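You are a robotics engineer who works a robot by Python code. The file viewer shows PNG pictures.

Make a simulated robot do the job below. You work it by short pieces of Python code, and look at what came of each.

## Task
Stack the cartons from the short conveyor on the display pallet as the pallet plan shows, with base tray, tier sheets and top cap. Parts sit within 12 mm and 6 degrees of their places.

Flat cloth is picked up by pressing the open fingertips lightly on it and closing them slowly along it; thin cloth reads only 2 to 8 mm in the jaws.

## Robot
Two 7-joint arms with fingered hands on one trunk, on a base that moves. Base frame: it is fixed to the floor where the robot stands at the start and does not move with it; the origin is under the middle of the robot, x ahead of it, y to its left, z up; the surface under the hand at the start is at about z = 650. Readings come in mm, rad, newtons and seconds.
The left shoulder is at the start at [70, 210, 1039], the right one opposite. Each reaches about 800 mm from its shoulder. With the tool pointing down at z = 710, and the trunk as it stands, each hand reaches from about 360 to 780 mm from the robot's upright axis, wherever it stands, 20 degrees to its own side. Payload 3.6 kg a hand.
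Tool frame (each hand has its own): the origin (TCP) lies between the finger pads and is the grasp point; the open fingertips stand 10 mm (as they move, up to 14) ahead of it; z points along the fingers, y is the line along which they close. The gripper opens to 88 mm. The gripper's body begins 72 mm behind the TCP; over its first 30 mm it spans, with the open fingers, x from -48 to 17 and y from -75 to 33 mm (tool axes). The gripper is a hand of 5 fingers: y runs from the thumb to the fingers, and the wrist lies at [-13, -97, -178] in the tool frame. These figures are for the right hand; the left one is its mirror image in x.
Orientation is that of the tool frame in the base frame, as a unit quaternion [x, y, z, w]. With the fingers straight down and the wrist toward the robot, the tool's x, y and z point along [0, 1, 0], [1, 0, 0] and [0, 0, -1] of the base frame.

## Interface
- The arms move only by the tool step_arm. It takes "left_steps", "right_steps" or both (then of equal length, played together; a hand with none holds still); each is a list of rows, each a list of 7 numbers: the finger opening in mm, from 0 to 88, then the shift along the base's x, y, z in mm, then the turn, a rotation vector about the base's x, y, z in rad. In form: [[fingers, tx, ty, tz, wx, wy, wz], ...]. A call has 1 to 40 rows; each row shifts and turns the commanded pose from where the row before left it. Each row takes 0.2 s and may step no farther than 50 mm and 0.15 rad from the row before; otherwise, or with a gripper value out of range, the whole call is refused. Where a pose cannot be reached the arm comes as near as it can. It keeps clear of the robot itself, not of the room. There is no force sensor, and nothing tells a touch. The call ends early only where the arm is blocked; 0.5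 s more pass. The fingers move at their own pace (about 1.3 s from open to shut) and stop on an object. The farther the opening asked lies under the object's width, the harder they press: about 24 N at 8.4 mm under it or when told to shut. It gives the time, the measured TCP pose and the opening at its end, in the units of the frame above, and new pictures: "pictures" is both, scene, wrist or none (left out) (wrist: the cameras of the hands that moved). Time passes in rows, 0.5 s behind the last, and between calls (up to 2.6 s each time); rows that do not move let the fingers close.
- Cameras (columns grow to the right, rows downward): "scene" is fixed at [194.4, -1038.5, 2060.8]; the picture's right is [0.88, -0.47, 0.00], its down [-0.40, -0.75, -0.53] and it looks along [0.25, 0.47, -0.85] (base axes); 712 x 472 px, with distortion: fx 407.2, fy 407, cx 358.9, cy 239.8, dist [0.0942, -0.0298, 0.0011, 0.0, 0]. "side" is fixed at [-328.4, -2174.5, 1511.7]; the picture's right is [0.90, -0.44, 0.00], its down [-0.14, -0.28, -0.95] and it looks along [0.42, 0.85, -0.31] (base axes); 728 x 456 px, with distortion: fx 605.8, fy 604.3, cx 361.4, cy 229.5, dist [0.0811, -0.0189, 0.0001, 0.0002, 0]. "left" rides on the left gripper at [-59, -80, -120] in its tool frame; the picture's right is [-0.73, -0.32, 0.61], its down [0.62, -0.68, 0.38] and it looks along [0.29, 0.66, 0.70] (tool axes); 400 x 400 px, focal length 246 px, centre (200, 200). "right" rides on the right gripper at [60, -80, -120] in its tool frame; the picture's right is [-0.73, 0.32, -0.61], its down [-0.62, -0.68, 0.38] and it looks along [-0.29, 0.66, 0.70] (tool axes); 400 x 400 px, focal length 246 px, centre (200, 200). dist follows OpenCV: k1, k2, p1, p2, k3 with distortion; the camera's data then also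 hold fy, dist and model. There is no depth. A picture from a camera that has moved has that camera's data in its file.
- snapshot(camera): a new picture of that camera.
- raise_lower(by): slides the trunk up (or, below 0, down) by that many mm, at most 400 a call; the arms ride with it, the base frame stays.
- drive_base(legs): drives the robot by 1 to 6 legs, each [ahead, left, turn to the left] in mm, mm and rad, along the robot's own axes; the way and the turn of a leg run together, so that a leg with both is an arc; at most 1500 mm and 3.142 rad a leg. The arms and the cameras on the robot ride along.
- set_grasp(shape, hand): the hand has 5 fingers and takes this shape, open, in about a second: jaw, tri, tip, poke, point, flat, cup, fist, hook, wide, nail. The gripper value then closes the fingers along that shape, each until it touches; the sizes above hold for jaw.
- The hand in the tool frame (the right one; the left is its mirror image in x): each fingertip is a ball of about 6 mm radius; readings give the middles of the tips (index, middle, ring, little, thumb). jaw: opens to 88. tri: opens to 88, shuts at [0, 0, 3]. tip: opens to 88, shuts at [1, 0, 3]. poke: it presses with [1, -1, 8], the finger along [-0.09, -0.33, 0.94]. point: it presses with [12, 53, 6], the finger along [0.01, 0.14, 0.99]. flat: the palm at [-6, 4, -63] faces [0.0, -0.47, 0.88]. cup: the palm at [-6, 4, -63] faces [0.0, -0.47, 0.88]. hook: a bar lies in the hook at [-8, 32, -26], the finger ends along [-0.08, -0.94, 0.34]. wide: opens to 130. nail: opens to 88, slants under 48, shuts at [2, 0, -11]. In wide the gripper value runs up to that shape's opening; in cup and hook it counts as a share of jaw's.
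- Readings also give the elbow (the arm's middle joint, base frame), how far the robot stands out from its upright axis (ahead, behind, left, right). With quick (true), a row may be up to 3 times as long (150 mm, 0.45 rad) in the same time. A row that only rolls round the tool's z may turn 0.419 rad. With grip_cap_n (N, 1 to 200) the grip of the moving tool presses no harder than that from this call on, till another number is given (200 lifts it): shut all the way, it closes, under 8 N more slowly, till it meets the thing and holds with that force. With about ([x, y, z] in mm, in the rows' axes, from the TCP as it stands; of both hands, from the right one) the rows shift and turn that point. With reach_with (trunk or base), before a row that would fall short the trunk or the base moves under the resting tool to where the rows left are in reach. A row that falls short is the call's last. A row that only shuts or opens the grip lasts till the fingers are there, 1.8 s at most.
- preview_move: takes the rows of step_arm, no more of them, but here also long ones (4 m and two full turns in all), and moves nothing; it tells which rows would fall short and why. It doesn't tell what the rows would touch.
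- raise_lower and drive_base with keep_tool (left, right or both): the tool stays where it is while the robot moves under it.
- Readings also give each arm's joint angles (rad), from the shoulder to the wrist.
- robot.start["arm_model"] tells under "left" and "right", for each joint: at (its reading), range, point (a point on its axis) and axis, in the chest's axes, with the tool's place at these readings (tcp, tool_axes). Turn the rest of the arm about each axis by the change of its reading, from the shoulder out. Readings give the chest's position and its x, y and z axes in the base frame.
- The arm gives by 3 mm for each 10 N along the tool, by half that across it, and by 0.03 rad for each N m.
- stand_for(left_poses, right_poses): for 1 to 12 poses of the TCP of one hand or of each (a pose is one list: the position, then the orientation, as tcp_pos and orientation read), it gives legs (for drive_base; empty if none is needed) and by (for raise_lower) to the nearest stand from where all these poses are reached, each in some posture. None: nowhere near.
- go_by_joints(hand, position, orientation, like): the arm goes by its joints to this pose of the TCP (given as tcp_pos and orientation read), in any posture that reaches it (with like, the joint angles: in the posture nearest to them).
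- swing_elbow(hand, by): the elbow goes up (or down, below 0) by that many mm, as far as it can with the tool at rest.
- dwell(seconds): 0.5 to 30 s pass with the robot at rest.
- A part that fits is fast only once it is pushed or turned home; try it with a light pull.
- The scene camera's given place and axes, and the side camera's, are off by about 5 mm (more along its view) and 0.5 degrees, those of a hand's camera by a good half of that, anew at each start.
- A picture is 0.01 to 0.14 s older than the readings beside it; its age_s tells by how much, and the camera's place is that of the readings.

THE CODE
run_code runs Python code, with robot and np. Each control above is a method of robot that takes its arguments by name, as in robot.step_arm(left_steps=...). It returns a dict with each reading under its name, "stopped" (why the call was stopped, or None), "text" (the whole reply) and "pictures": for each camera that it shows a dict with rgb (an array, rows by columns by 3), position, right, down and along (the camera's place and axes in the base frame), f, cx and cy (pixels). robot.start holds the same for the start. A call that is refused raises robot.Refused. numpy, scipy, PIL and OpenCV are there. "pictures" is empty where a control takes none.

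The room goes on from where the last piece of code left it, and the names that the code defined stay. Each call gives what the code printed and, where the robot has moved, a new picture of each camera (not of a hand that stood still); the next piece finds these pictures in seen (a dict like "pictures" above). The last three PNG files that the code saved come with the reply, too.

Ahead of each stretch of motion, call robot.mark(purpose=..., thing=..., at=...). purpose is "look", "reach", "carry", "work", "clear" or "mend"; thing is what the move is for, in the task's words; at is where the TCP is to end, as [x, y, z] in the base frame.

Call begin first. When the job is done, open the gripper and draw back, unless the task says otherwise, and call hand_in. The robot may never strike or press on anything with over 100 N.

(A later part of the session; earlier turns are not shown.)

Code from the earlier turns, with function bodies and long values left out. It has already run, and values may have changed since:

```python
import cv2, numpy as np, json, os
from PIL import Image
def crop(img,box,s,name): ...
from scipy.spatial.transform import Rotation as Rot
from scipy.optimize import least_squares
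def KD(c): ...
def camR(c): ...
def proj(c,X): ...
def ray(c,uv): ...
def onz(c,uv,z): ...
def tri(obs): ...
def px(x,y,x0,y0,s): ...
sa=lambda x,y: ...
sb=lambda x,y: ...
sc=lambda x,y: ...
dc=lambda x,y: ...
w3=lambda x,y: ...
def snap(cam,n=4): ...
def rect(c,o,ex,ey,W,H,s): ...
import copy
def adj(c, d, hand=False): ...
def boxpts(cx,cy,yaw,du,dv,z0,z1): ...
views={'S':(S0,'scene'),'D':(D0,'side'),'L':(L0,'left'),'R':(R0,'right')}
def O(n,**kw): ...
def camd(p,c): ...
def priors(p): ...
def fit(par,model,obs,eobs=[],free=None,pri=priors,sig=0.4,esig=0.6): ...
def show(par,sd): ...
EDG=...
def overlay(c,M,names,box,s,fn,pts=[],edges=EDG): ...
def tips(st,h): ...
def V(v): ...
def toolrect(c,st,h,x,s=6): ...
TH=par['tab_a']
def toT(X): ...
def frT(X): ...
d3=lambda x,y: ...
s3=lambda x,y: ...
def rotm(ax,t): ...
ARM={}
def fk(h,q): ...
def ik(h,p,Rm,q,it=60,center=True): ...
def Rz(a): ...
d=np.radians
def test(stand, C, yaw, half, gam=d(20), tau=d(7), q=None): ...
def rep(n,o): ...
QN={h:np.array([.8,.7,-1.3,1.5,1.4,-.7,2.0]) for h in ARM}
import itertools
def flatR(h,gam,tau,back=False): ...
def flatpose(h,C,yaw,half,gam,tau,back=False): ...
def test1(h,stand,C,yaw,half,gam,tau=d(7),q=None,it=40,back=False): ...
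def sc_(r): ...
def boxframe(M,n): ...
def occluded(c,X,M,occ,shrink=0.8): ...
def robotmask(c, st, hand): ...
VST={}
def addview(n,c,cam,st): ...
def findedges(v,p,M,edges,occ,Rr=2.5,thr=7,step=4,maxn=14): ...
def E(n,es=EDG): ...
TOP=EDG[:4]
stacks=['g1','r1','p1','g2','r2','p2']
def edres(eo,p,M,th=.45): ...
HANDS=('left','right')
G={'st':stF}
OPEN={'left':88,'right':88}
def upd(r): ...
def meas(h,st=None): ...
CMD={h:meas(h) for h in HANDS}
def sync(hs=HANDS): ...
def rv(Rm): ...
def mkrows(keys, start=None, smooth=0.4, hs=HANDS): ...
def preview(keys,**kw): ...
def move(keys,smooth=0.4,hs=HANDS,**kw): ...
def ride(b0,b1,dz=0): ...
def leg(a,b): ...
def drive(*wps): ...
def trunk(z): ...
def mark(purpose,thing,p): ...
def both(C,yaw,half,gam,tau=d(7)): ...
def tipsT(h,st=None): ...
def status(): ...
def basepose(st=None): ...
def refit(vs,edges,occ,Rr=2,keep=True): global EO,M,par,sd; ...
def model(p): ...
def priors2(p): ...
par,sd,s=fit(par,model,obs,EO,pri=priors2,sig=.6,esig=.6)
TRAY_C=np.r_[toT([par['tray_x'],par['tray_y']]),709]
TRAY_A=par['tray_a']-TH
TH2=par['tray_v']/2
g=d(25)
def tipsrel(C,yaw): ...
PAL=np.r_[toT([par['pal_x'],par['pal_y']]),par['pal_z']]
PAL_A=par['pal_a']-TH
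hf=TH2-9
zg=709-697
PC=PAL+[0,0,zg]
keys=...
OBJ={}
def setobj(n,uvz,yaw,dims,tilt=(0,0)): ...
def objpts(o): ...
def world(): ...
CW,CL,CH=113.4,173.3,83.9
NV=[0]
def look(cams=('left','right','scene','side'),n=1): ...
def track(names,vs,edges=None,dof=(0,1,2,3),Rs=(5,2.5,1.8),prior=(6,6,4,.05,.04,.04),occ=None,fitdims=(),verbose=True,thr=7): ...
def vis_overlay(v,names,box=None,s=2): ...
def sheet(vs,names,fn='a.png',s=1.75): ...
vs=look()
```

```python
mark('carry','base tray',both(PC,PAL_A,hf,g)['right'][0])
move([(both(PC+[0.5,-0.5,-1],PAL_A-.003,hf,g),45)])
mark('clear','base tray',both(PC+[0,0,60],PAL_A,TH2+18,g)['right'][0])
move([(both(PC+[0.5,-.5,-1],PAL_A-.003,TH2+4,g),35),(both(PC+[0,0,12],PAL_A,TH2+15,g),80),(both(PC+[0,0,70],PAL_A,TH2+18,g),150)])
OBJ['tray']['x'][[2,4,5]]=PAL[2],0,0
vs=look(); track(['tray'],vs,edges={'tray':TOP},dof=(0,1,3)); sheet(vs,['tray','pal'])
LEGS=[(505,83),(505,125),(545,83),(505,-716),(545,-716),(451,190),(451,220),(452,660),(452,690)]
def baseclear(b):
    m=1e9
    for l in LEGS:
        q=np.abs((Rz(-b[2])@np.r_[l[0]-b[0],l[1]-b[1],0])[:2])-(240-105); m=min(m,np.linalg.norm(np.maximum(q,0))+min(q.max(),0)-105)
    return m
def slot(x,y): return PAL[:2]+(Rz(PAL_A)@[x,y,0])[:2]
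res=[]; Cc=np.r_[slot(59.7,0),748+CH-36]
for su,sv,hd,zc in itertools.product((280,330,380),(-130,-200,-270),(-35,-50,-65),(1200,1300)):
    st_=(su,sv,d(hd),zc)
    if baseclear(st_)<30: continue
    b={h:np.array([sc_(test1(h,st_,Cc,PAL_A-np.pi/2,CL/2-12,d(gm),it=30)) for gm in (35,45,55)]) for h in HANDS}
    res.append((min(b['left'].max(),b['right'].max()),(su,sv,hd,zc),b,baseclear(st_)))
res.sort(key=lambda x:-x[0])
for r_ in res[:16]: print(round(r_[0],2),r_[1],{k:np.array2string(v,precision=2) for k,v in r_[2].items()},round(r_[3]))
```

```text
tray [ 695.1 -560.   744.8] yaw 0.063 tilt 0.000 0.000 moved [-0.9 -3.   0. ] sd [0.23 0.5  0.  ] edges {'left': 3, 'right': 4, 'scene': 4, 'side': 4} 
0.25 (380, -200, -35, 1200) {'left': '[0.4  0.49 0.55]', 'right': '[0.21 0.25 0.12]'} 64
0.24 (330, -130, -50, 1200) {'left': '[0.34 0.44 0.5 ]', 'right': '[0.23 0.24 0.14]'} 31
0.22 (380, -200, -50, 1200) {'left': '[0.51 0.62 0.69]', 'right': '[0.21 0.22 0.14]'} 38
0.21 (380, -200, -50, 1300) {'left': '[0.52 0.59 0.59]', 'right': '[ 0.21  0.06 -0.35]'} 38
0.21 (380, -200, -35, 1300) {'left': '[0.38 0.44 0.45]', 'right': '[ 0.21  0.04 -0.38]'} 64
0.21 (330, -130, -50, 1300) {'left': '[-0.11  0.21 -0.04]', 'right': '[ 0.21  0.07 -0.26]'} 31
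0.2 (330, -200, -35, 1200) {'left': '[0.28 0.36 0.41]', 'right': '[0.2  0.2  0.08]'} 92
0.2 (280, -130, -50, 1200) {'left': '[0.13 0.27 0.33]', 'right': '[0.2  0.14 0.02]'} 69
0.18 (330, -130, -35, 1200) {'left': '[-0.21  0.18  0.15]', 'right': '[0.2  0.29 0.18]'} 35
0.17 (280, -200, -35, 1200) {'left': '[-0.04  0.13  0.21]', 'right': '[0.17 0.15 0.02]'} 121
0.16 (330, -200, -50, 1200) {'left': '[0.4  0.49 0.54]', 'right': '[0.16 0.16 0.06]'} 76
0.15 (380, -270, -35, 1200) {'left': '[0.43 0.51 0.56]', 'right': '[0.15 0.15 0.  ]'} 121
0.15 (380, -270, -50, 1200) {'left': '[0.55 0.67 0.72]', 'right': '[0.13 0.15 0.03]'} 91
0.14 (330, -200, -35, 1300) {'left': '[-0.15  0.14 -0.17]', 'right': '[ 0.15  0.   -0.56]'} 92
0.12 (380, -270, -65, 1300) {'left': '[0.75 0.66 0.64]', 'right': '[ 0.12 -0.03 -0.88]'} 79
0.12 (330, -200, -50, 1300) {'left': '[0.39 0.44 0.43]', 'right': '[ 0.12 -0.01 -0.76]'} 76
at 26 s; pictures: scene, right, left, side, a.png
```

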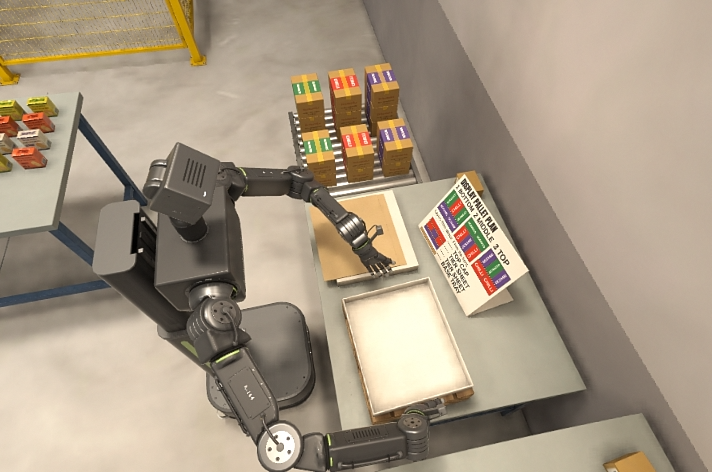

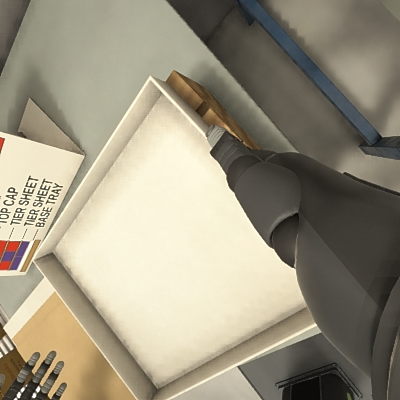

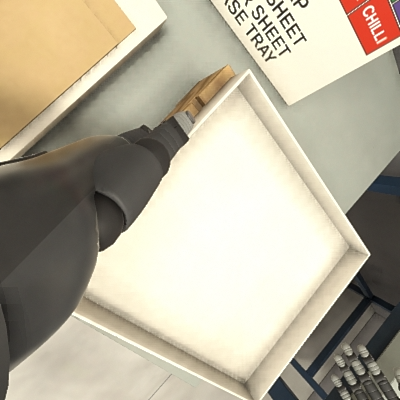

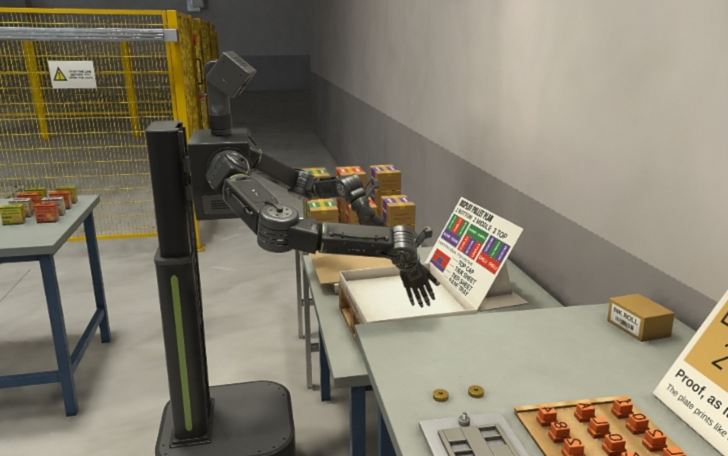

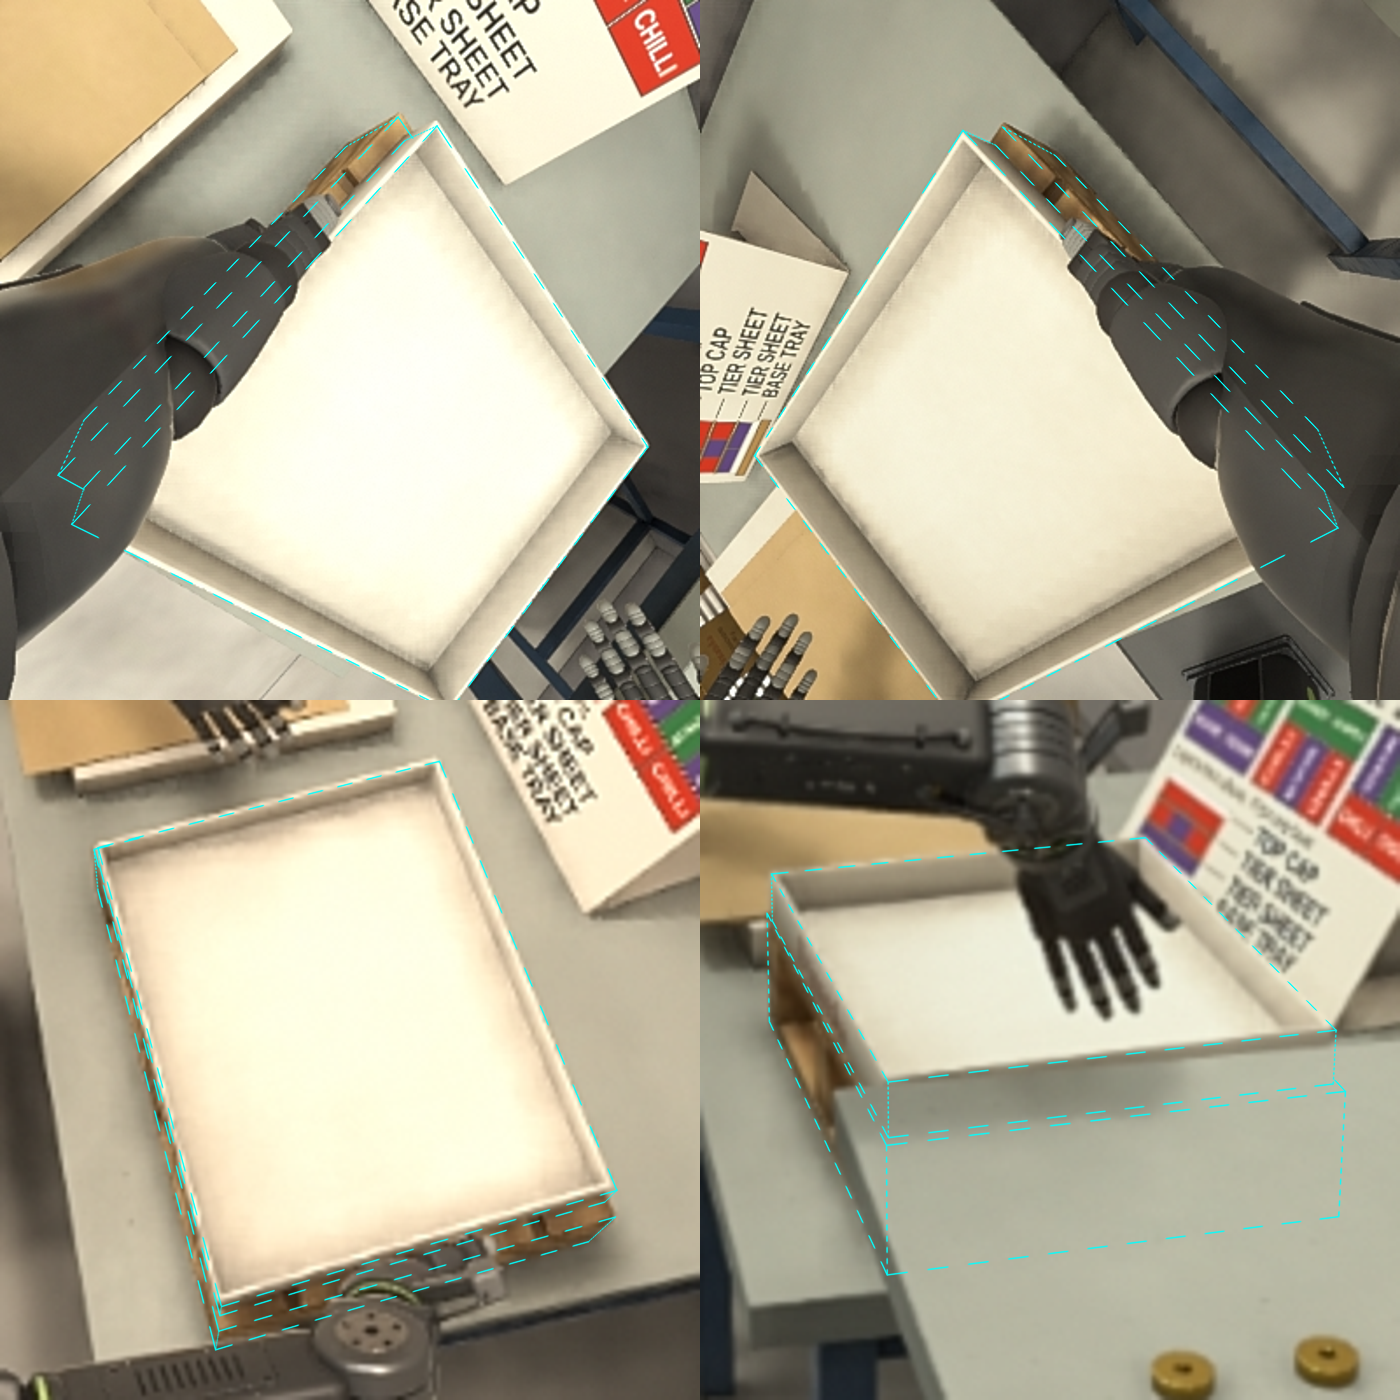

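```python
TR=OBJ['tray']['x'].copy()
CEN=np.array([695.5,-559.2]); CA=0.060
def slot(x,y): return CEN+(Rz(CA)@[x,y,0])[:2]
def chest(st=None):
    st=st or G['st']; return np.r_[basepose(st),st['chest position'][2]]
def emul(P_,stand,to=None):
    # poses wanted from 'stand' (u,v,heading,z), expressed for the robot standing at 'to'
    b=chest() if to is None else to; Q=Rz(b[2]-stand[2])
    return {h:(Q@(v[0]-[stand[0],stand[1],stand[3]])+[b[0],b[1],b[3]],Q@v[1],*v[2:]) for h,v in P_.items()}
def longprev(seq,short=True):
    rows={h:[] for h in HANDS}; cur=dict(CMD)
    for k in seq:
        for h in HANDS:
            rows[h].append([88,*map(float,frT(k[h][0]-cur[h][0])),*map(float,frT(rv(k[h][1]@cur[h][1].T)))]); cur[h]=k[h]
    r=robot.preview_move(left_steps=rows['left'],right_steps=rows['right'])
    print('\n'.join(l for l in r['text'].split('\n') if 'fingertips at' not in l)); return r
GL=d(42); DEP=36; SQ=13
pk=(90,480,0,1200); 
for y,stand in ((-119.5,(355,-290,d(-42),1200)),(0,(350,-190,d(-42),1200)),(119.5,(330,-130,d(-42),1200)),(119.5,(310,-110,d(-45),1200)),(119.5,(360,-160,d(-35),1200))):
    Cc=np.r_[slot(59.7,y),748+CH-DEP]; ya=CA-np.pi/2
    seq=[emul(both([551,559,950],0,CL/2-SQ,GL),pk)]
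    for f in (0,.5,1): seq.append(emul(both(Cc+[0,0,110],stand[2]+f*(ya-stand[2]),CL/2-SQ,GL),stand))
    seq+=[emul(both(Cc,ya,CL/2-SQ,GL),stand),emul(both(Cc+[0,0,60],ya,CL/2+15,GL),stand)]
    print(y,stand,round(baseclear(stand))); longprev(seq)
    rep('',test(stand,Cc,ya,CL/2-SQ,GL,q=QN)); rep('',test(stand,Cc+[0,0,110],ya,CL/2-SQ,GL,q=QN))
```

```text
-119.5 (355, -290, np.float64(-0.7330382858376184), 1200) 138
right hand would fall short: row 4, 5 (row 4: joint 6, 7 at its end (1 is at the shoulder); short by 14.0 mm and 0.314 rad; another posture of the arm reaches the last pose; with reach_with the robot looks for a place from which the rows are in reach)
 l err 0.0 mg 0.44(j6) q [ 0.93  0.45 -1.14  1.03  1.91 -0.97  0.82] elb [ 797. -258. 1039.] | r err 0.0 mg 0.20(j2) q [-0.03 -0.2  -0.46  1.85 -0.62 -1.1   2.65] elb [ 326. -448.  901.]
 l err 0.0 mg 0.43(j6) q [ 1.14  0.58 -1.24  1.29  1.96 -0.99  1.08] elb [ 830. -237. 1096.] | r err 0.0 mg 0.03(j6) q [ 0.06 -0.34 -0.45  2.07 -0.63 -1.39  2.41] elb [ 375. -437.  918.]
0 (350, -190, np.float64(-0.7330382858376184), 1200) 67
right hand would fall short: row 4, 5 (row 4: joint 6, 7 at its end (1 is at the shoulder); short by 15.0 mm and 0.367 rad; another posture of the arm reaches the last pose; with reach_with the robot looks for a place from which the rows are in reach)
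 l err 0.0 mg 0.46(j6) q [ 0.9   0.52 -1.14  1.14  1.91 -0.96  0.84] elb [ 797. -135. 1037.] | r err 0.0 mg 0.19(j2) q [-0.07 -0.21 -0.5   1.87 -0.67 -1.1   2.68] elb [ 316. -337.  902.]
 l err 0.0 mg 0.44(j6) q [ 1.12  0.65 -1.23  1.38  1.96 -0.98  1.1 ] elb [ 829. -117. 1095.] | r err 0.0 mg 0.03(j6) q [ 0.02 -0.36 -0.5   2.09 -0.69 -1.38  2.43] elb [ 365. -322.  919.]
119.5 (330, -130, np.float64(-0.7330382858376184), 1200) 35
right hand would fall short: row 3, 4, 5, 6 (row 3: joint 6, 7 at its end (1 is at the shoulder); short by 4.0 mm and 0.087 rad; the last pose is in reach with the trunk moved by 50.0 mm; with reach_with the robot looks for a place from which the rows are in reach)
 l err 0.0 mg 0.46(j6) q [ 0.84  0.7  -1.12  1.3   1.95 -0.96  0.82] elb [ 785.  -18. 1041.] | r err 0.0 mg 0.12(j2) q [-0.12 -0.28 -0.63  1.82 -0.83 -1.13  2.8 ] elb [ 300. -250.  909.]
 l err 0.0 mg 0.43(j6) q [ 1.06  0.83 -1.2   1.53  2.01 -0.98  1.05] elb [ 812.   -0. 1099.] | r err 1.1 mg 0.00(j2) q [-0.04 -0.4  -0.67  2.04 -0.84 -1.4   2.55] elb [ 341. -238.  924.]
119.5 (310, -110, np.float64(-0.7853981633974483), 1200) 34
right hand would fall short: row 4, 5, 6 (row 4: joint 6, 7 at its end (1 is at the shoulder); short by 18.0 mm and 0.401 rad; another posture of the arm reaches the last pose; with reach_with the robot looks for a place from which the rows are in reach)
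 l err 0.0 mg 0.42(j6) q [ 0.85  0.69 -1.09  1.2   1.98 -0.99  0.77] elb [ 772.  -25. 1044.] | r err 0.0 mg 0.12(j2) q [ 0.   -0.29 -0.64  1.7  -0.77 -1.13  2.8 ] elb [ 300. -250.  911.]
 l err 0.0 mg 0.40(j6) q [ 1.07  0.83 -1.19  1.43  2.04 -1.01  1.01] elb [ 799.   -5. 1102.] | r err 1.0 mg 0.00(j2) q [ 0.08 -0.4  -0.66  1.92 -0.76 -1.4   2.58] elb [ 338. -242.  928.]
119.5 (360, -160, np.float64(-0.6108652381980153), 1200) 42
right hand would fall short: row 3, 4, 5, 6 (row 3: joint 6, 7 at its end (1 is at the shoulder); short by 6.0 mm and 0.14 rad; another posture of the arm reaches the last pose; with reach_with the robot looks for a place from which the rows are in reach)
 l err 0.0 mg 0.48(j6) q [ 0.86  0.64 -1.2   1.39  1.91 -0.93  0.87] elb [ 797.  -13. 1037.] | r err 0.0 mg 0.14(j2) q [-0.3  -0.26 -0.6   1.99 -0.94 -1.12  2.82] elb [ 298. -257.  914.]
 l err 0.0 mg 0.45(j6) q [ 1.09  0.75 -1.27  1.61  1.97 -0.96  1.1 ] elb [ 825.    4. 1096.] | r err 0.6 mg 0.00(j2) q [-0.23 -0.4  -0.68  2.22 -0.97 -1.38  2.54] elb [ 340. -235.  927.]
at 26 s; pictures: scene, side
```

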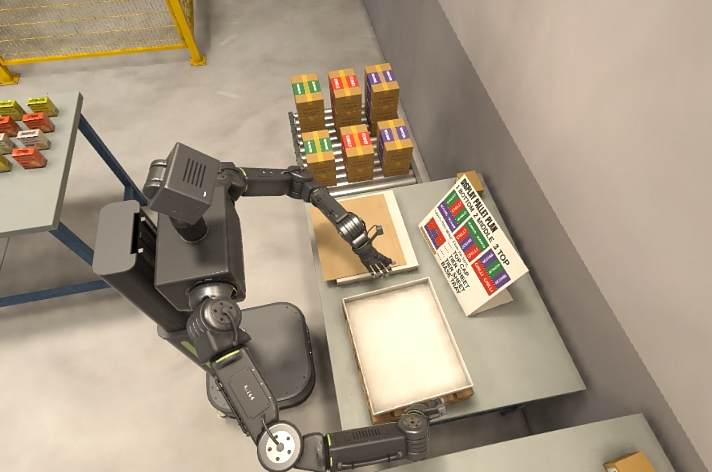

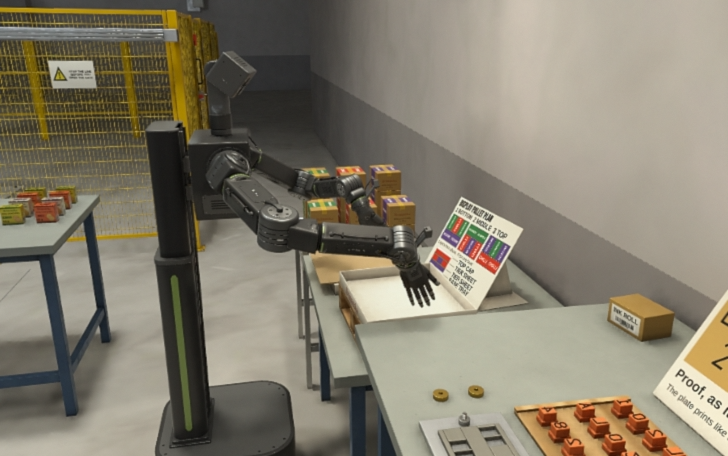

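```python
Cc=np.r_[slot(59.7,0),748+CH-DEP]; ya=CA-np.pi/2
QB=np.array([.6,1.0,-1.0,1.6,1.5,-1.0,0.0])
res=[]
for su,sv,hd,zc in itertools.product((200,250,300),(-200,-300,-400),(-20,-35,-50),(1150,1230)):
    st_=(su,sv,d(hd),zc)
    if baseclear(st_)<30: continue
    b={'left':np.array([min(sc_(test1('left',st_,Cc+[0,0,dz],ya,CL/2-12,d(gm),it=30)) for dz in (0,90)) for gm in (35,45)]),
       'right':np.array([min(sc_(test1('right',st_,Cc+[0,0,dz],ya,CL/2-12,d(27),d(t),it=30,back=True,q=QB)) for dz in (0,90)) for t in (30,40,50)])}
    res.append((min(b['left'].max(),b['right'].max()),(su,sv,hd,zc),b,baseclear(st_)))
res.sort(key=lambda x:-x[0])
for r_ in res[:14]: print(round(r_[0],2),r_[1],{k:np.array2string(v,precision=2) for k,v in r_[2].items()},round(r_[3]))
for nm,Cp,su in (('g',[551,300,868],90),('r',[716,300,784],160),('p',[881,300,784],185),('p low',[881,300,700],185)):
  for zc in (1150,1230):
    for hd,sv in ((0,300),(0,200),(-15,400)):
        st_=(su,sv,d(hd),zc)
        print(nm,zc,hd,sv,np.array2string(np.array([sc_(test1('left',st_,Cp,0,75,d(g))) for g in (35,45)]),precision=2),np.array2string(np.array([sc_(test1('right',st_,Cp,0,75,d(27),d(t),back=True,q=QB)) for t in (30,40,50)]),precision=2))
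```

```text
0.21 (300, -300, -35, 1150) {'left': '[0.22 0.3 ]', 'right': '[0.21 0.18 0.01]'} 180
0.2 (300, -200, -50, 1150) {'left': '[0.27 0.38]', 'right': '[0.2 0.2 0.1]'} 99
0.2 (300, -200, -35, 1150) {'left': '[0.18 0.28]', 'right': '[0.2  0.15 0.02]'} 109
0.2 (300, -400, -20, 1150) {'left': '[0.15 0.2 ]', 'right': '[ 0.2   0.15 -0.12]'} 84
0.19 (300, -300, -20, 1150) {'left': '[0.12 0.21]', 'right': '[ 0.19  0.12 -0.21]'} 168
0.19 (250, -200, -50, 1150) {'left': '[0.16 0.26]', 'right': '[0.17 0.19 0.14]'} 137
0.18 (250, -300, -35, 1150) {'left': '[0.11 0.19]', 'right': '[0.18 0.18 0.09]'} 213
0.17 (300, -300, -50, 1150) {'left': '[0.27 0.4 ]', 'right': '[0.14 0.17 0.07]'} 165
0.16 (300, -200, -35, 1230) {'left': '[0.09 0.21]', 'right': '[0.16 0.07 0.  ]'} 109
0.16 (300, -300, -35, 1230) {'left': '[0.26 0.32]', 'right': '[ 0.16  0.07 -0.72]'} 180
0.15 (300, -200, -50, 1230) {'left': '[0.32 0.41]', 'right': '[0.15 0.11 0.07]'} 99
0.15 (250, -300, -50, 1150) {'left': '[0.17 0.27]', 'right': '[0.07 0.15 0.1 ]'} 202
0.15 (300, -400, -20, 1230) {'left': '[0.18 0.2 ]', 'right': '[ 0.15  0.02 -1.53]'} 84
0.14 (250, -300, -35, 1230) {'left': '[0.09 0.14]', 'right': '[ 0.15  0.1  -0.23]'} 213
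g 1150 0 300 [0.16 0.11] [0.24 0.26 0.27]
g 1150 0 200 [0.16 0.11] [0.31 0.31 0.33]
g 1150 -15 400 [0.03 0.02] [0.31 0.37 0.45]
g 1230 0 300 [0.3  0.27] [0.22 0.31 0.41]
g 1230 0 200 [0.3  0.27] [0.26 0.27 0.36]
g 1230 -15 400 [0.18 0.22] [0.32 0.42 0.53]
r 1150 0 300 [0.52 0.57] [0.31 0.41 0.53]
r 1150 0 200 [0.65 0.6 ] [0.31 0.37 0.47]
r 1150 -15 400 [0.34 0.41] [0.39 0.46 0.53]
r 1230 0 300 [0.67 0.77] [0.36 0.5  0.66]
r 1230 0 200 [0.84 0.81] [0.32 0.44 0.59]
r 1230 -15 400 [0.52 0.65] [0.46 0.56 0.63]
p 1150 0 300 [0.72 0.82] [0.4  0.47 0.54]
p 1150 0 200 [0.71 0.9 ] [0.38 0.47 0.56]
p 1150 -15 400 [0.61 0.65] [-0.08 -0.18 -0.3 ]
p 1230 0 300 [0.72 0.75] [0.53 0.6  0.46]
p 1230 0 200 [0.79 0.93] [0.15 0.25 0.15]
p 1230 -15 400 [0.75 0.78] [-0.43 -0.55 -0.7 ]
p low 1150 0 300 [0.71 0.74] [0.54 0.57 0.42]
p low 1150 0 200 [0.79 0.92] [0.02 0.16 0.13]
p low 1150 -15 400 [0.76 0.78] [-0.45 -0.57 -0.72]
p low 1230 0 300 [0.17 0.29] [-0.04  0.01 -0.15]
p low 1230 0 200 [0.18 0.32] [-0.55 -0.63 -0.71]
p low 1230 -15 400 [0.73 0.68] [-0.62 -0.51 -0.7 ]
at 26 s; pictures: none, as the robot has not moved
```

```python
def bothL(C,yaw,half,gl=d(42),gr=d(27),tr=d(35)):
    hf=half if np.ndim(half) else (half,half)
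    return {'left':flatpose('left',C,yaw,hf[0],gl,d(7)),'right':flatpose('right',C,yaw,hf[1],gr,tr,back=True)}
def myik(P_,stand,q=None):
    Rb=Rz(stand[2]); o=np.array([stand[0],stand[1],stand[3]]); out={}
    for h in P_: out[h]=ik(h,Rb.T@(P_[h][0]-o),Rb.T@P_[h][1],(q or {'left':QN['left'],'right':QB})[h])
    return out
def rep2(o): print(' | '.join('%s err %.1f mg %.2f(j%d) q %s elb %s wr %s'%(h[0],v[1],v[2].min(),v[2].argmin()+1,np.array2string(v[0],precision=2),np.round(v[3][3]),np.round(v[3][5])) for h,v in o.items()))
pk=(90,480,0,1200)
for stand in ((300,-300,d(-35),1170),(300,-200,d(-50),1170),(250,-200,d(-50),1170),(250,-300,d(-35),1170),(330,-180,d(-60),1170)):
  for tr in (30,40):
    kw=dict(tr=d(tr))
    seq=[emul(bothL([551,559,950],0,CL/2-SQ,**kw),pk)]
    for f in (0,.5,1): seq.append(emul(bothL(Cc+[0,0,110],stand[2]+f*(ya-stand[2]),CL/2-SQ,**kw),stand))
    seq+=[emul(bothL(Cc,ya,CL/2-SQ,**kw),stand),emul(bothL(Cc+[0,0,60],ya,CL/2+15,**kw),stand)]
    print(np.round(stand,2),tr,round(baseclear(stand))); longprev(seq)
    rep2(myik(bothL(Cc,ya,CL/2-SQ,**kw),stand))
```

```text
[ 300.  -300.    -0.6 1170. ] 30 180
every row is in reach
l err 0.0 mg 0.34(j6) q [ 0.99  0.66 -1.24  1.2   2.08 -1.07  0.71] elb [ 290.  378. -132.] wr [ 551.  265. -200.] | r err 0.0 mg 0.22(j6) q [ 1.77 -0.05 -2.3   1.84  1.37 -1.19  1.48] elb [ 371. -171.   42.] wr [ 350.   41. -159.]
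[ 300.  -300.    -0.6 1170. ] 40 180
every row is in reach
l err 0.0 mg 0.34(j6) q [ 0.99  0.66 -1.24  1.2   2.08 -1.07  0.71] elb [ 290.  378. -132.] wr [ 551.  265. -200.] | r err 0.0 mg 0.22(j6) q [ 1.73 -0.01 -2.32  1.96  1.1  -1.2   1.73] elb [ 373. -186.   31.] wr [ 322.   18. -173.]
[ 300.  -200.    -0.9 1170. ] 30 99
every row is in reach
l err 0.0 mg 0.40(j6) q [ 0.89  0.76 -1.07  1.19  2.02 -1.01  0.81] elb [ 263.  405. -139.] wr [ 540.  334. -200.] | r err 0.0 mg 0.23(j6) q [ 1.66 -0.05 -2.21  1.58  1.29 -1.19  1.04] elb [ 373. -170.   12.] wr [ 404.   66. -159.]
[ 300.  -200.    -0.9 1170. ] 40 99
every row is in reach
l err 0.0 mg 0.40(j6) q [ 0.89  0.76 -1.07  1.19  2.02 -1.01  0.81] elb [ 263.  405. -139.] wr [ 540.  334. -200.] | r err 0.0 mg 0.25(j6) q [ 1.6   0.06 -2.18  1.71  1.01 -1.16  1.24] elb [ 376. -204.   -6.] wr [ 383.   36. -173.]
[ 250.  -200.    -0.9 1170. ] 30 137
every row is in reach
l err 0.0 mg 0.27(j6) q [ 1.    0.68 -1.11  0.87  2.12 -1.14  0.62] elb [ 289.  383. -127.] wr [ 572.  372. -200.] | r err 0.0 mg 0.19(j6) q [ 1.58 -0.15 -2.14  1.31  1.33 -1.22  0.88] elb [ 367. -139.  -12.] wr [ 436.  104. -159.]
[ 250.  -200.    -0.9 1170. ] 40 137
every row is in reach
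l err 0.0 mg 0.27(j6) q [ 1.    0.68 -1.11  0.87  2.12 -1.14  0.62] elb [ 289.  383. -127.] wr [ 572.  372. -200.] | r err 0.0 mg 0.25(j6) q [ 1.53 -0.03 -2.1   1.48  1.07 -1.17  1.08] elb [ 373. -175.  -26.] wr [ 415.   75. -173.]
[ 250.  -300.    -0.6 1170. ] 30 213
every row is in reach
l err 0.0 mg 0.21(j6) q [ 1.09  0.55 -1.29  0.87  2.19 -1.21  0.54] elb [ 316.  348. -120.] wr [ 592.  293. -200.] | r err 0.0 mg 0.20(j6) q [ 1.71 -0.1  -2.26  1.61  1.42 -1.21  1.31] elb [ 370. -157.   25.] wr [ 391.   69. -159.]
[ 250.  -300.    -0.6 1170. ] 40 213
every row is in reach
l err 0.0 mg 0.21(j6) q [ 1.09  0.55 -1.29  0.87  2.19 -1.21  0.54] elb [ 316.  348. -120.] wr [ 592.  293. -200.] | r err 0.0 mg 0.22(j6) q [ 1.68 -0.03 -2.26  1.75  1.15 -1.19  1.55] elb [ 374. -177.   16.] wr [ 363.   47. -173.]
[ 330.  -180.    -1.1 1170. ] 30 43
every row is in reach
l err 0.0 mg 0.53(j6) q [ 0.66  0.98 -0.89  1.44  1.98 -0.88  0.93] elb [ 199.  454. -137.] wr [ 476.  387. -200.] | r err 0.0 mg 0.22(j6) q [ 1.62 -0.13 -2.15  1.52  1.24 -1.19  0.92] elb [ 369. -146.   -0.] wr [ 389.   99. -159.]
[ 330.  -180.    -1.1 1170. ] 40 43
every row is in reach
l err 0.0 mg 0.53(j6) q [ 0.66  0.98 -0.89  1.44  1.98 -0.88  0.93] elb [ 199.  454. -137.] wr [ 476.  387. -200.] | r err 0.0 mg 0.26(j6) q [ 1.55 -0.   -2.12  1.66  0.98 -1.15  1.09] elb [ 374. -184.  -21.] wr [ 373.   66. -173.]
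at 26 s; pictures: scene, side
```

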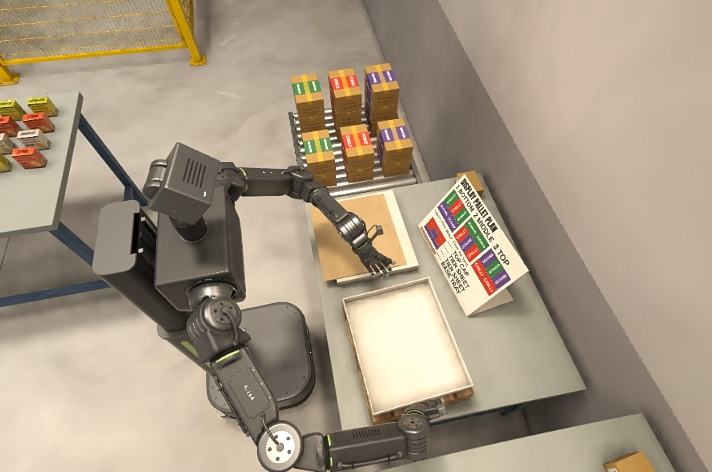

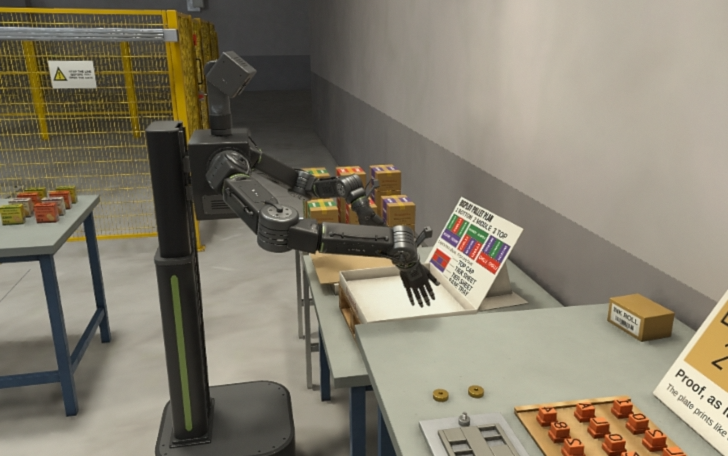

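```python
from scipy.spatial.transform import Slerp
def mkrows(keys,start=None,smooth=0.4,hs=HANDS):
    start=start or CMD; K={h:[(start[h][0],start[h][1],OPEN[h])] for h in hs}; Ts=[0.]
    for k,v in keys:
        dt=0.01
        for h in hs:
            a=K[h][-1]; b=a if h not in k else (k[h][0],k[h][1],k[h][2] if len(k[h])>2 else a[2]); K[h].append(b)
            dt=max(dt,np.linalg.norm(b[0]-a[0])/v,np.linalg.norm(rv(b[1]@a[1].T))/min(.72,v/230),abs(b[2]-a[2])/70)
        Ts.append(Ts[-1]+dt)
    Ts=np.array(Ts); n=int(np.ceil((Ts[-1]+smooth)/.2-1e-6)); Ts*=(n*.2-smooth)/Ts[-1]
    rows={h:[] for h in hs}; poses={h:[] for h in hs}
    for h in hs:
        Ps=np.array([np.r_[a[0],a[2]] for a in K[h]]); sl=Slerp(Ts,Rot.from_matrix(np.array([a[1] for a in K[h]]))); pp,RR=start[h][:2]
        for i in range(1,n+1):
            t=np.clip(np.linspace(i*.2-smooth,i*.2,21),0,Ts[-1]); y=np.array([np.interp(t,Ts,Ps[:,j]).mean() for j in range(4)]); R2=sl(t).mean().as_matrix()
            rows[h].append([float(np.clip(y[3],0,88)),*map(float,frT(y[:3]-pp)),*map(float,frT(rv(R2@RR.T)))]); pp,RR=y[:3],R2; poses[h].append((pp,RR))
    return rows,poses
def preview(keys,**kw):
    rows,_=mkrows(keys,**kw); n=len(next(iter(rows.values())))
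    r=robot.preview_move(**{h+'_steps':v[:40] for h,v in rows.items()}); t='\n'.join(l for l in r['text'].split('\n') if 'fingertips at' not in l); print('rows',n,t); return 'every row is in reach' in t
def smove(keys,**kw):
    if not preview(keys,**{k:v for k,v in kw.items() if k in('hs','smooth')}): raise RuntimeError('not in reach')
    return move(keys,**kw)
def gripL(top,yaw,ex):
    # ex: clearance (+) or squeeze (-) of the left and right hand at the carton's ends
    ex=ex if np.ndim(ex) else (ex,ex); top=np.array(top,float)
    return {'left':flatpose('left',top-[0,0,36],yaw,CL/2+ex[0],d(42),d(7)),'right':flatpose('right',top-[0,0,29],yaw,CL/2+ex[1],d(27),d(35),back=True)}
def gripC(top,yaw,ex):
    ex=ex if np.ndim(ex) else (ex,ex); top=np.array(top,float)
    return {h:flatpose(h,top-[0,0,30],yaw,CL/2+ex[i],d(25),d(7)) for i,h in enumerate(HANDS)}
def ctop(n): x=OBJ[n]['x']; return x[:3]+[0,0,CH]
def midpose(A,B,f=.5,dz=0,via=None):
    o={}
    for h in A:
        w=rv(B[h][1]@A[h][1].T); an=np.linalg.norm(w)
        if via and h in via and w[2]*via[h]<0: w=w*(1-2*np.pi/an)
        o[h]=(A[h][0]+f*(B[h][0]-A[h][0])+[0,0,dz],Rot.from_rotvec(f*w).as_matrix()@A[h][1])
    return o
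ZC=1180
n='g2_3'; PS=(50,480,0,chest()[3])
hov=emul(gripL(ctop(n)+[0,0,72],0,18),PS)
mid=midpose(CMD,hov,.5,15,via={'right':1})
mark('reach','seaweed carton',gripL(ctop(n),0,0)['right'][0])
smove([(mid,240),(hov,240)]); drive(PS[:3]); trunk(ZC); status()
```

```text
rows 23 every row is in reach
base [ 48.296 494.571   0.005] t 36.0
t 37.1 chest z 1181.2
left tcp [ 523.1  637.8 1042.3] dev [-1.5 -0.4  0.8] rot [-0.004  0.011 -0.   ] q [ 0.78  1.22 -0.83  2.33  1.08 -0.87  2.53] elb [ 216.   986.9 1107.2] open 80.5
right tcp [516.3 387.4 991.6] dev [-3.2  3.2 -2.6] rot [-0.001  0.008 -0.005] q [ 1.78  0.7  -1.8   2.1   1.25 -1.23  0.15] elb [ 364.5  111.6 1230.3] open 0.0
at 37 s; pictures: scene, right, left, side
```

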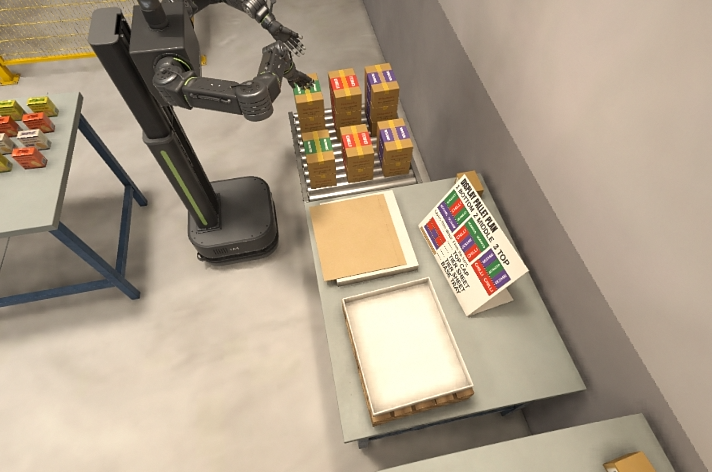

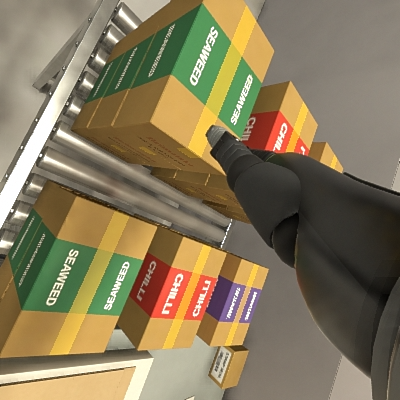

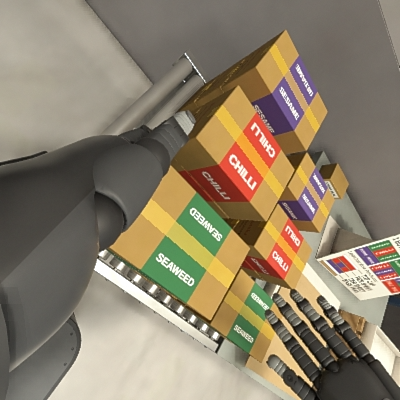

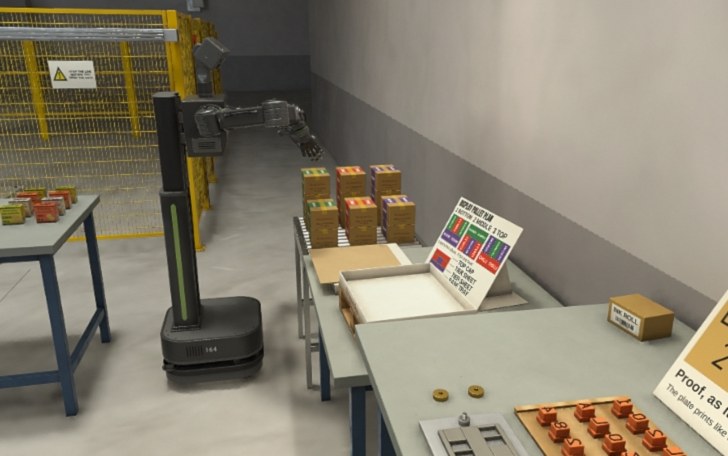

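```python
vs=look(); KEEP={v:(views[v],VST[v]) for v in vs}
tops=['g2_3','r2_3','p2_3','g1_2','r1_2','p1_2']
track(tops,vs,dof=(0,1,2,3)); sheet(vs,tops)
for v in vs[:2]:
    sv=copy.deepcopy(OBJ); track(['g2_3'],[v],dof=(0,1,3)); OBJ.update(sv)
print(G['st']['left_fingertips'],G['st']['right_fingertips'])
```

```text
g2_3 [550.7 558.5 821.2] yaw 0.022 tilt 0.000 0.000 moved [ 0.2 -0.8  1.3] sd [0.22 0.25 0.3  0.  ] edges {'left': 4, 'right': 8, 'scene': 7, 'side': 8} 
r2_3 [715.7 558.9 821.2] yaw 0.013 tilt 0.000 0.000 moved [-0.2 -0.4  1.3] sd [0.31 0.23 0.29 0.  ] edges {'left': 7, 'right': 6, 'scene': 9, 'side': 6} 
p2_3 [879.9 558.7 821.3] yaw 0.018 tilt 0.000 0.000 moved [-1.5 -1.6  1.4] sd [0.52 0.25 0.36 0.  ] edges {'left': 8, 'right': 3, 'scene': 8, 'side': 6} 
g1_2 [551.6 299.2 735.7] yaw -0.002 tilt 0.000 0.000 moved [ 0.8 -0.  -0.3] sd [0.26 0.26 0.42 0.  ] edges {'left': 5, 'right': 8, 'scene': 9, 'side': 8} 
r1_2 [716.6 300.  736.1] yaw -0.006 tilt 0.000 0.000 moved [0.5 0.  0.1] sd [0.36 0.27 0.35 0.  ] edges {'left': 8, 'right': 8, 'scene': 9, 'side': 7} 
p1_2 [881.5 300.3 735.8] yaw -0.000 tilt 0.000 0.000 moved [ 0.2  0.  -0.2] sd [0.46 0.41 0.37 0.01] edges {'left': 6, 'right': 5, 'scene': 8, 'side': 7} 
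g2_3 [551.  558.5 821.2] yaw 0.018 tilt 0.000 0.000 moved [ 0.3 -0.   0. ] sd [0.28 0.58 0.  ] edges {'left': 5} 
g2_3 [550.6 558.6 821.2] yaw 0.025 tilt 0.000 0.000 moved [-0.1  0.1  0. ] sd [0.26 0.25 0.  ] edges {'right': 8} 
[[-10.2, 80.2, -20.3], [9.3, 89.0, -17.5], [26.5, 78.6, -17.3], [45.9, 62.7, -31.1], [-34.0, 46.8, -38.9]] [[8.6, 78.6, -18.4], [-9.1, 86.6, -12.5], [-28.5, 82.4, -20.3], [-46.5, 66.3, -33.1], [33.6, 48.1, -40.1]]
at 37 s; pictures: a.png
```

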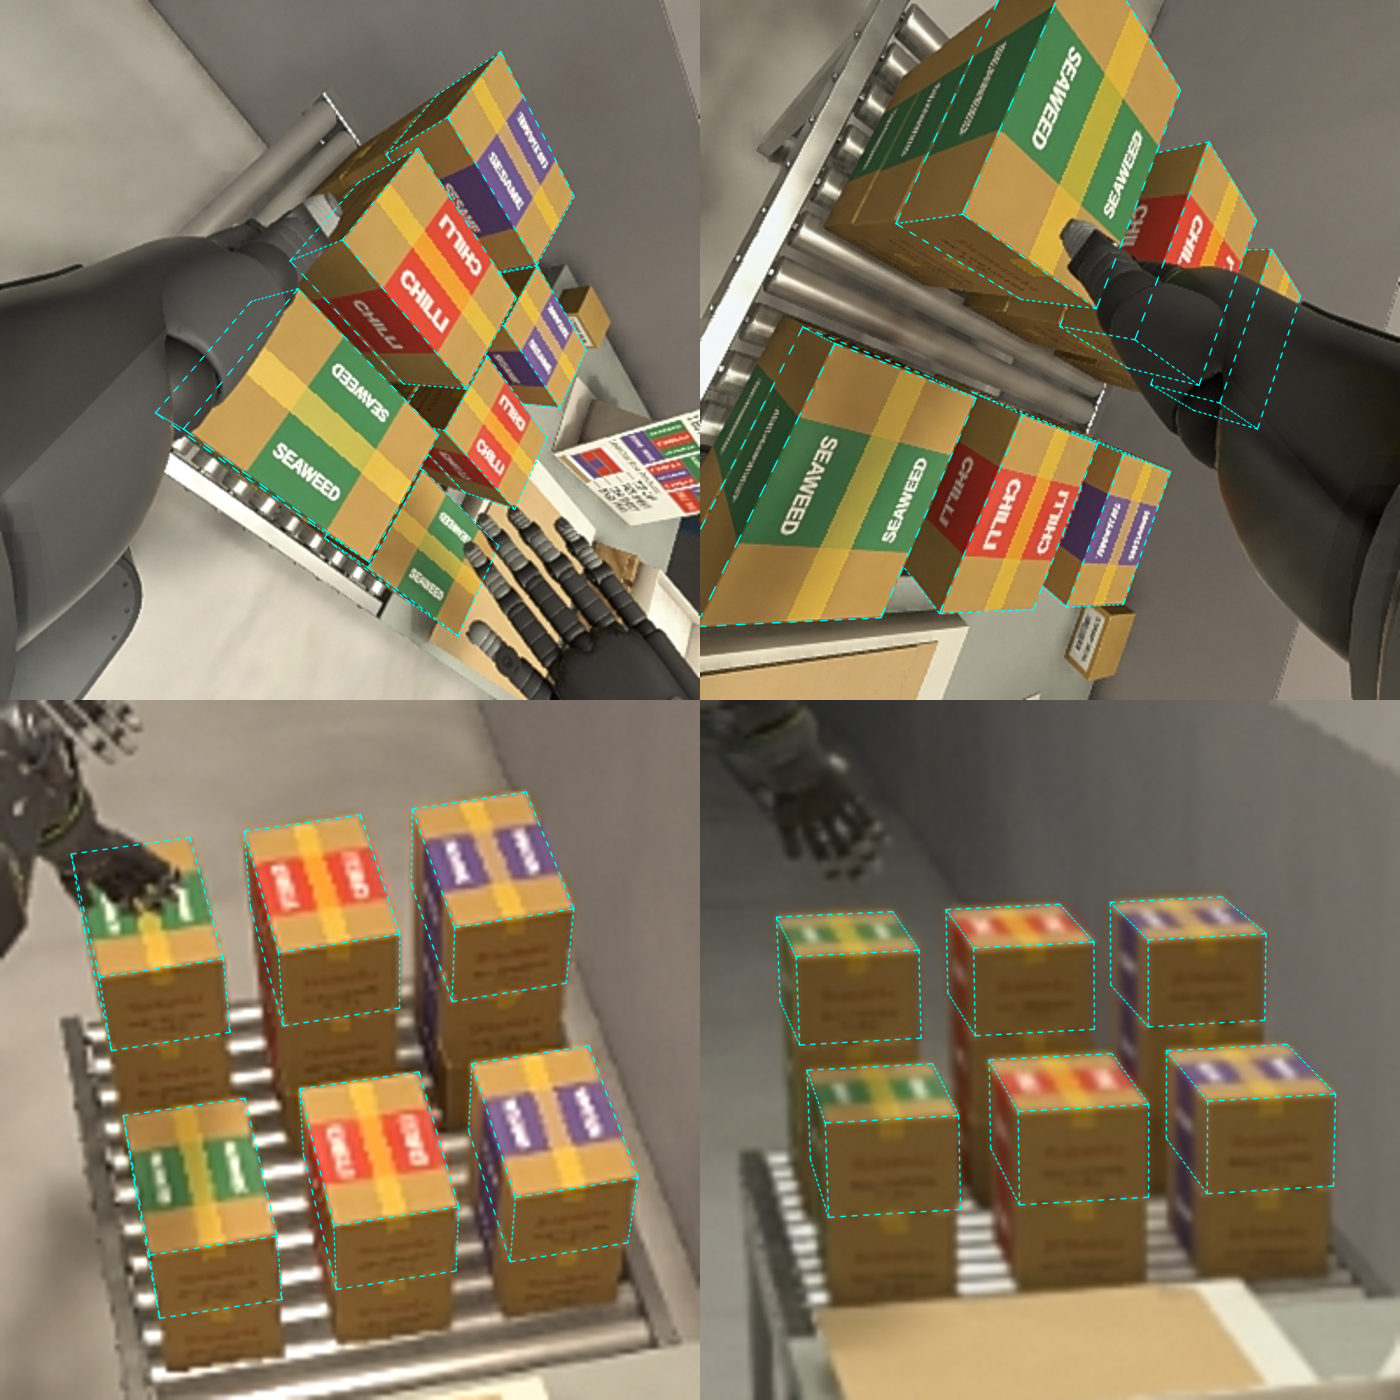

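```python
sync()
n='g2_3'; T0=ctop(n); Y0=OBJ[n]['x'][3]
mark('reach','seaweed carton',gripL(T0,Y0,0)['right'][0])
smove([(gripL(T0+[0,0,48],Y0,17),160),(gripL(T0+[0,0,6],Y0,12),130),(gripL(T0,Y0,4),60),(gripL(T0,Y0,-13),30)]); status(); tipsrel(T0,Y0)
vs=look(); track([n],vs,dof=range(6)); sheet(vs,[n])
```

```text
rows 10 every row is in reach
t 39.7 chest z 1181.3
left tcp [524.1 593.5 940.6] dev [-1.2  3.2  0.2] rot [ 0.027 -0.002  0.01 ] q [ 0.59  1.01 -0.95  2.24  0.61 -0.85  2.67] elb [ 229.6  952.1 1037.1] open 0.1
right tcp [523.9 394.  893.6] dev [ 0.8 -4.4  0.5] rot [-0.005 -0.003 -0.013] q [ 1.58  0.63 -1.9   2.01  0.99 -1.11  0.23] elb [ 381.2  127.6 1174.2] open 80.6
left [[23.2, 90.3, -9.6], [15.6, 90.3, -30.2], [-5.3, 90.1, -34.9], [-32.3, 89.1, -31.6], [14.3, 92.6, 35.9]] in tool [[-10.1, 82.8, -22.0], [9.3, 92.6, -19.0], [27.9, 83.5, -24.4], [45.8, 64.9, -33.1], [-34.0, 46.8, -38.9]]
right [[-9.4, -91.4, -31.3], [10.9, -92.5, -30.6], [24.6, -93.4, -14.8], [31.2, -105.3, 8.9], [-48.8, -95.3, -8.3]] in tool [[8.4, 76.2, -14.4], [-10.2, 83.5, -10.2], [-28.5, 82.4, -20.3], [-46.5, 66.3, -33.1], [33.6, 48.1, -40.1]]
g2_3 [553.  559.5 820.5] yaw 0.019 tilt -0.001 -0.008 moved [ 2.3  1.  -0.7] sd [0.36 0.55 0.35 0.   0.01 0.  ] edges {'left': 5, 'right': 6, 'scene': 5, 'side': 4}
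at 41 s; pictures: scene, right, left, side, a.png
```

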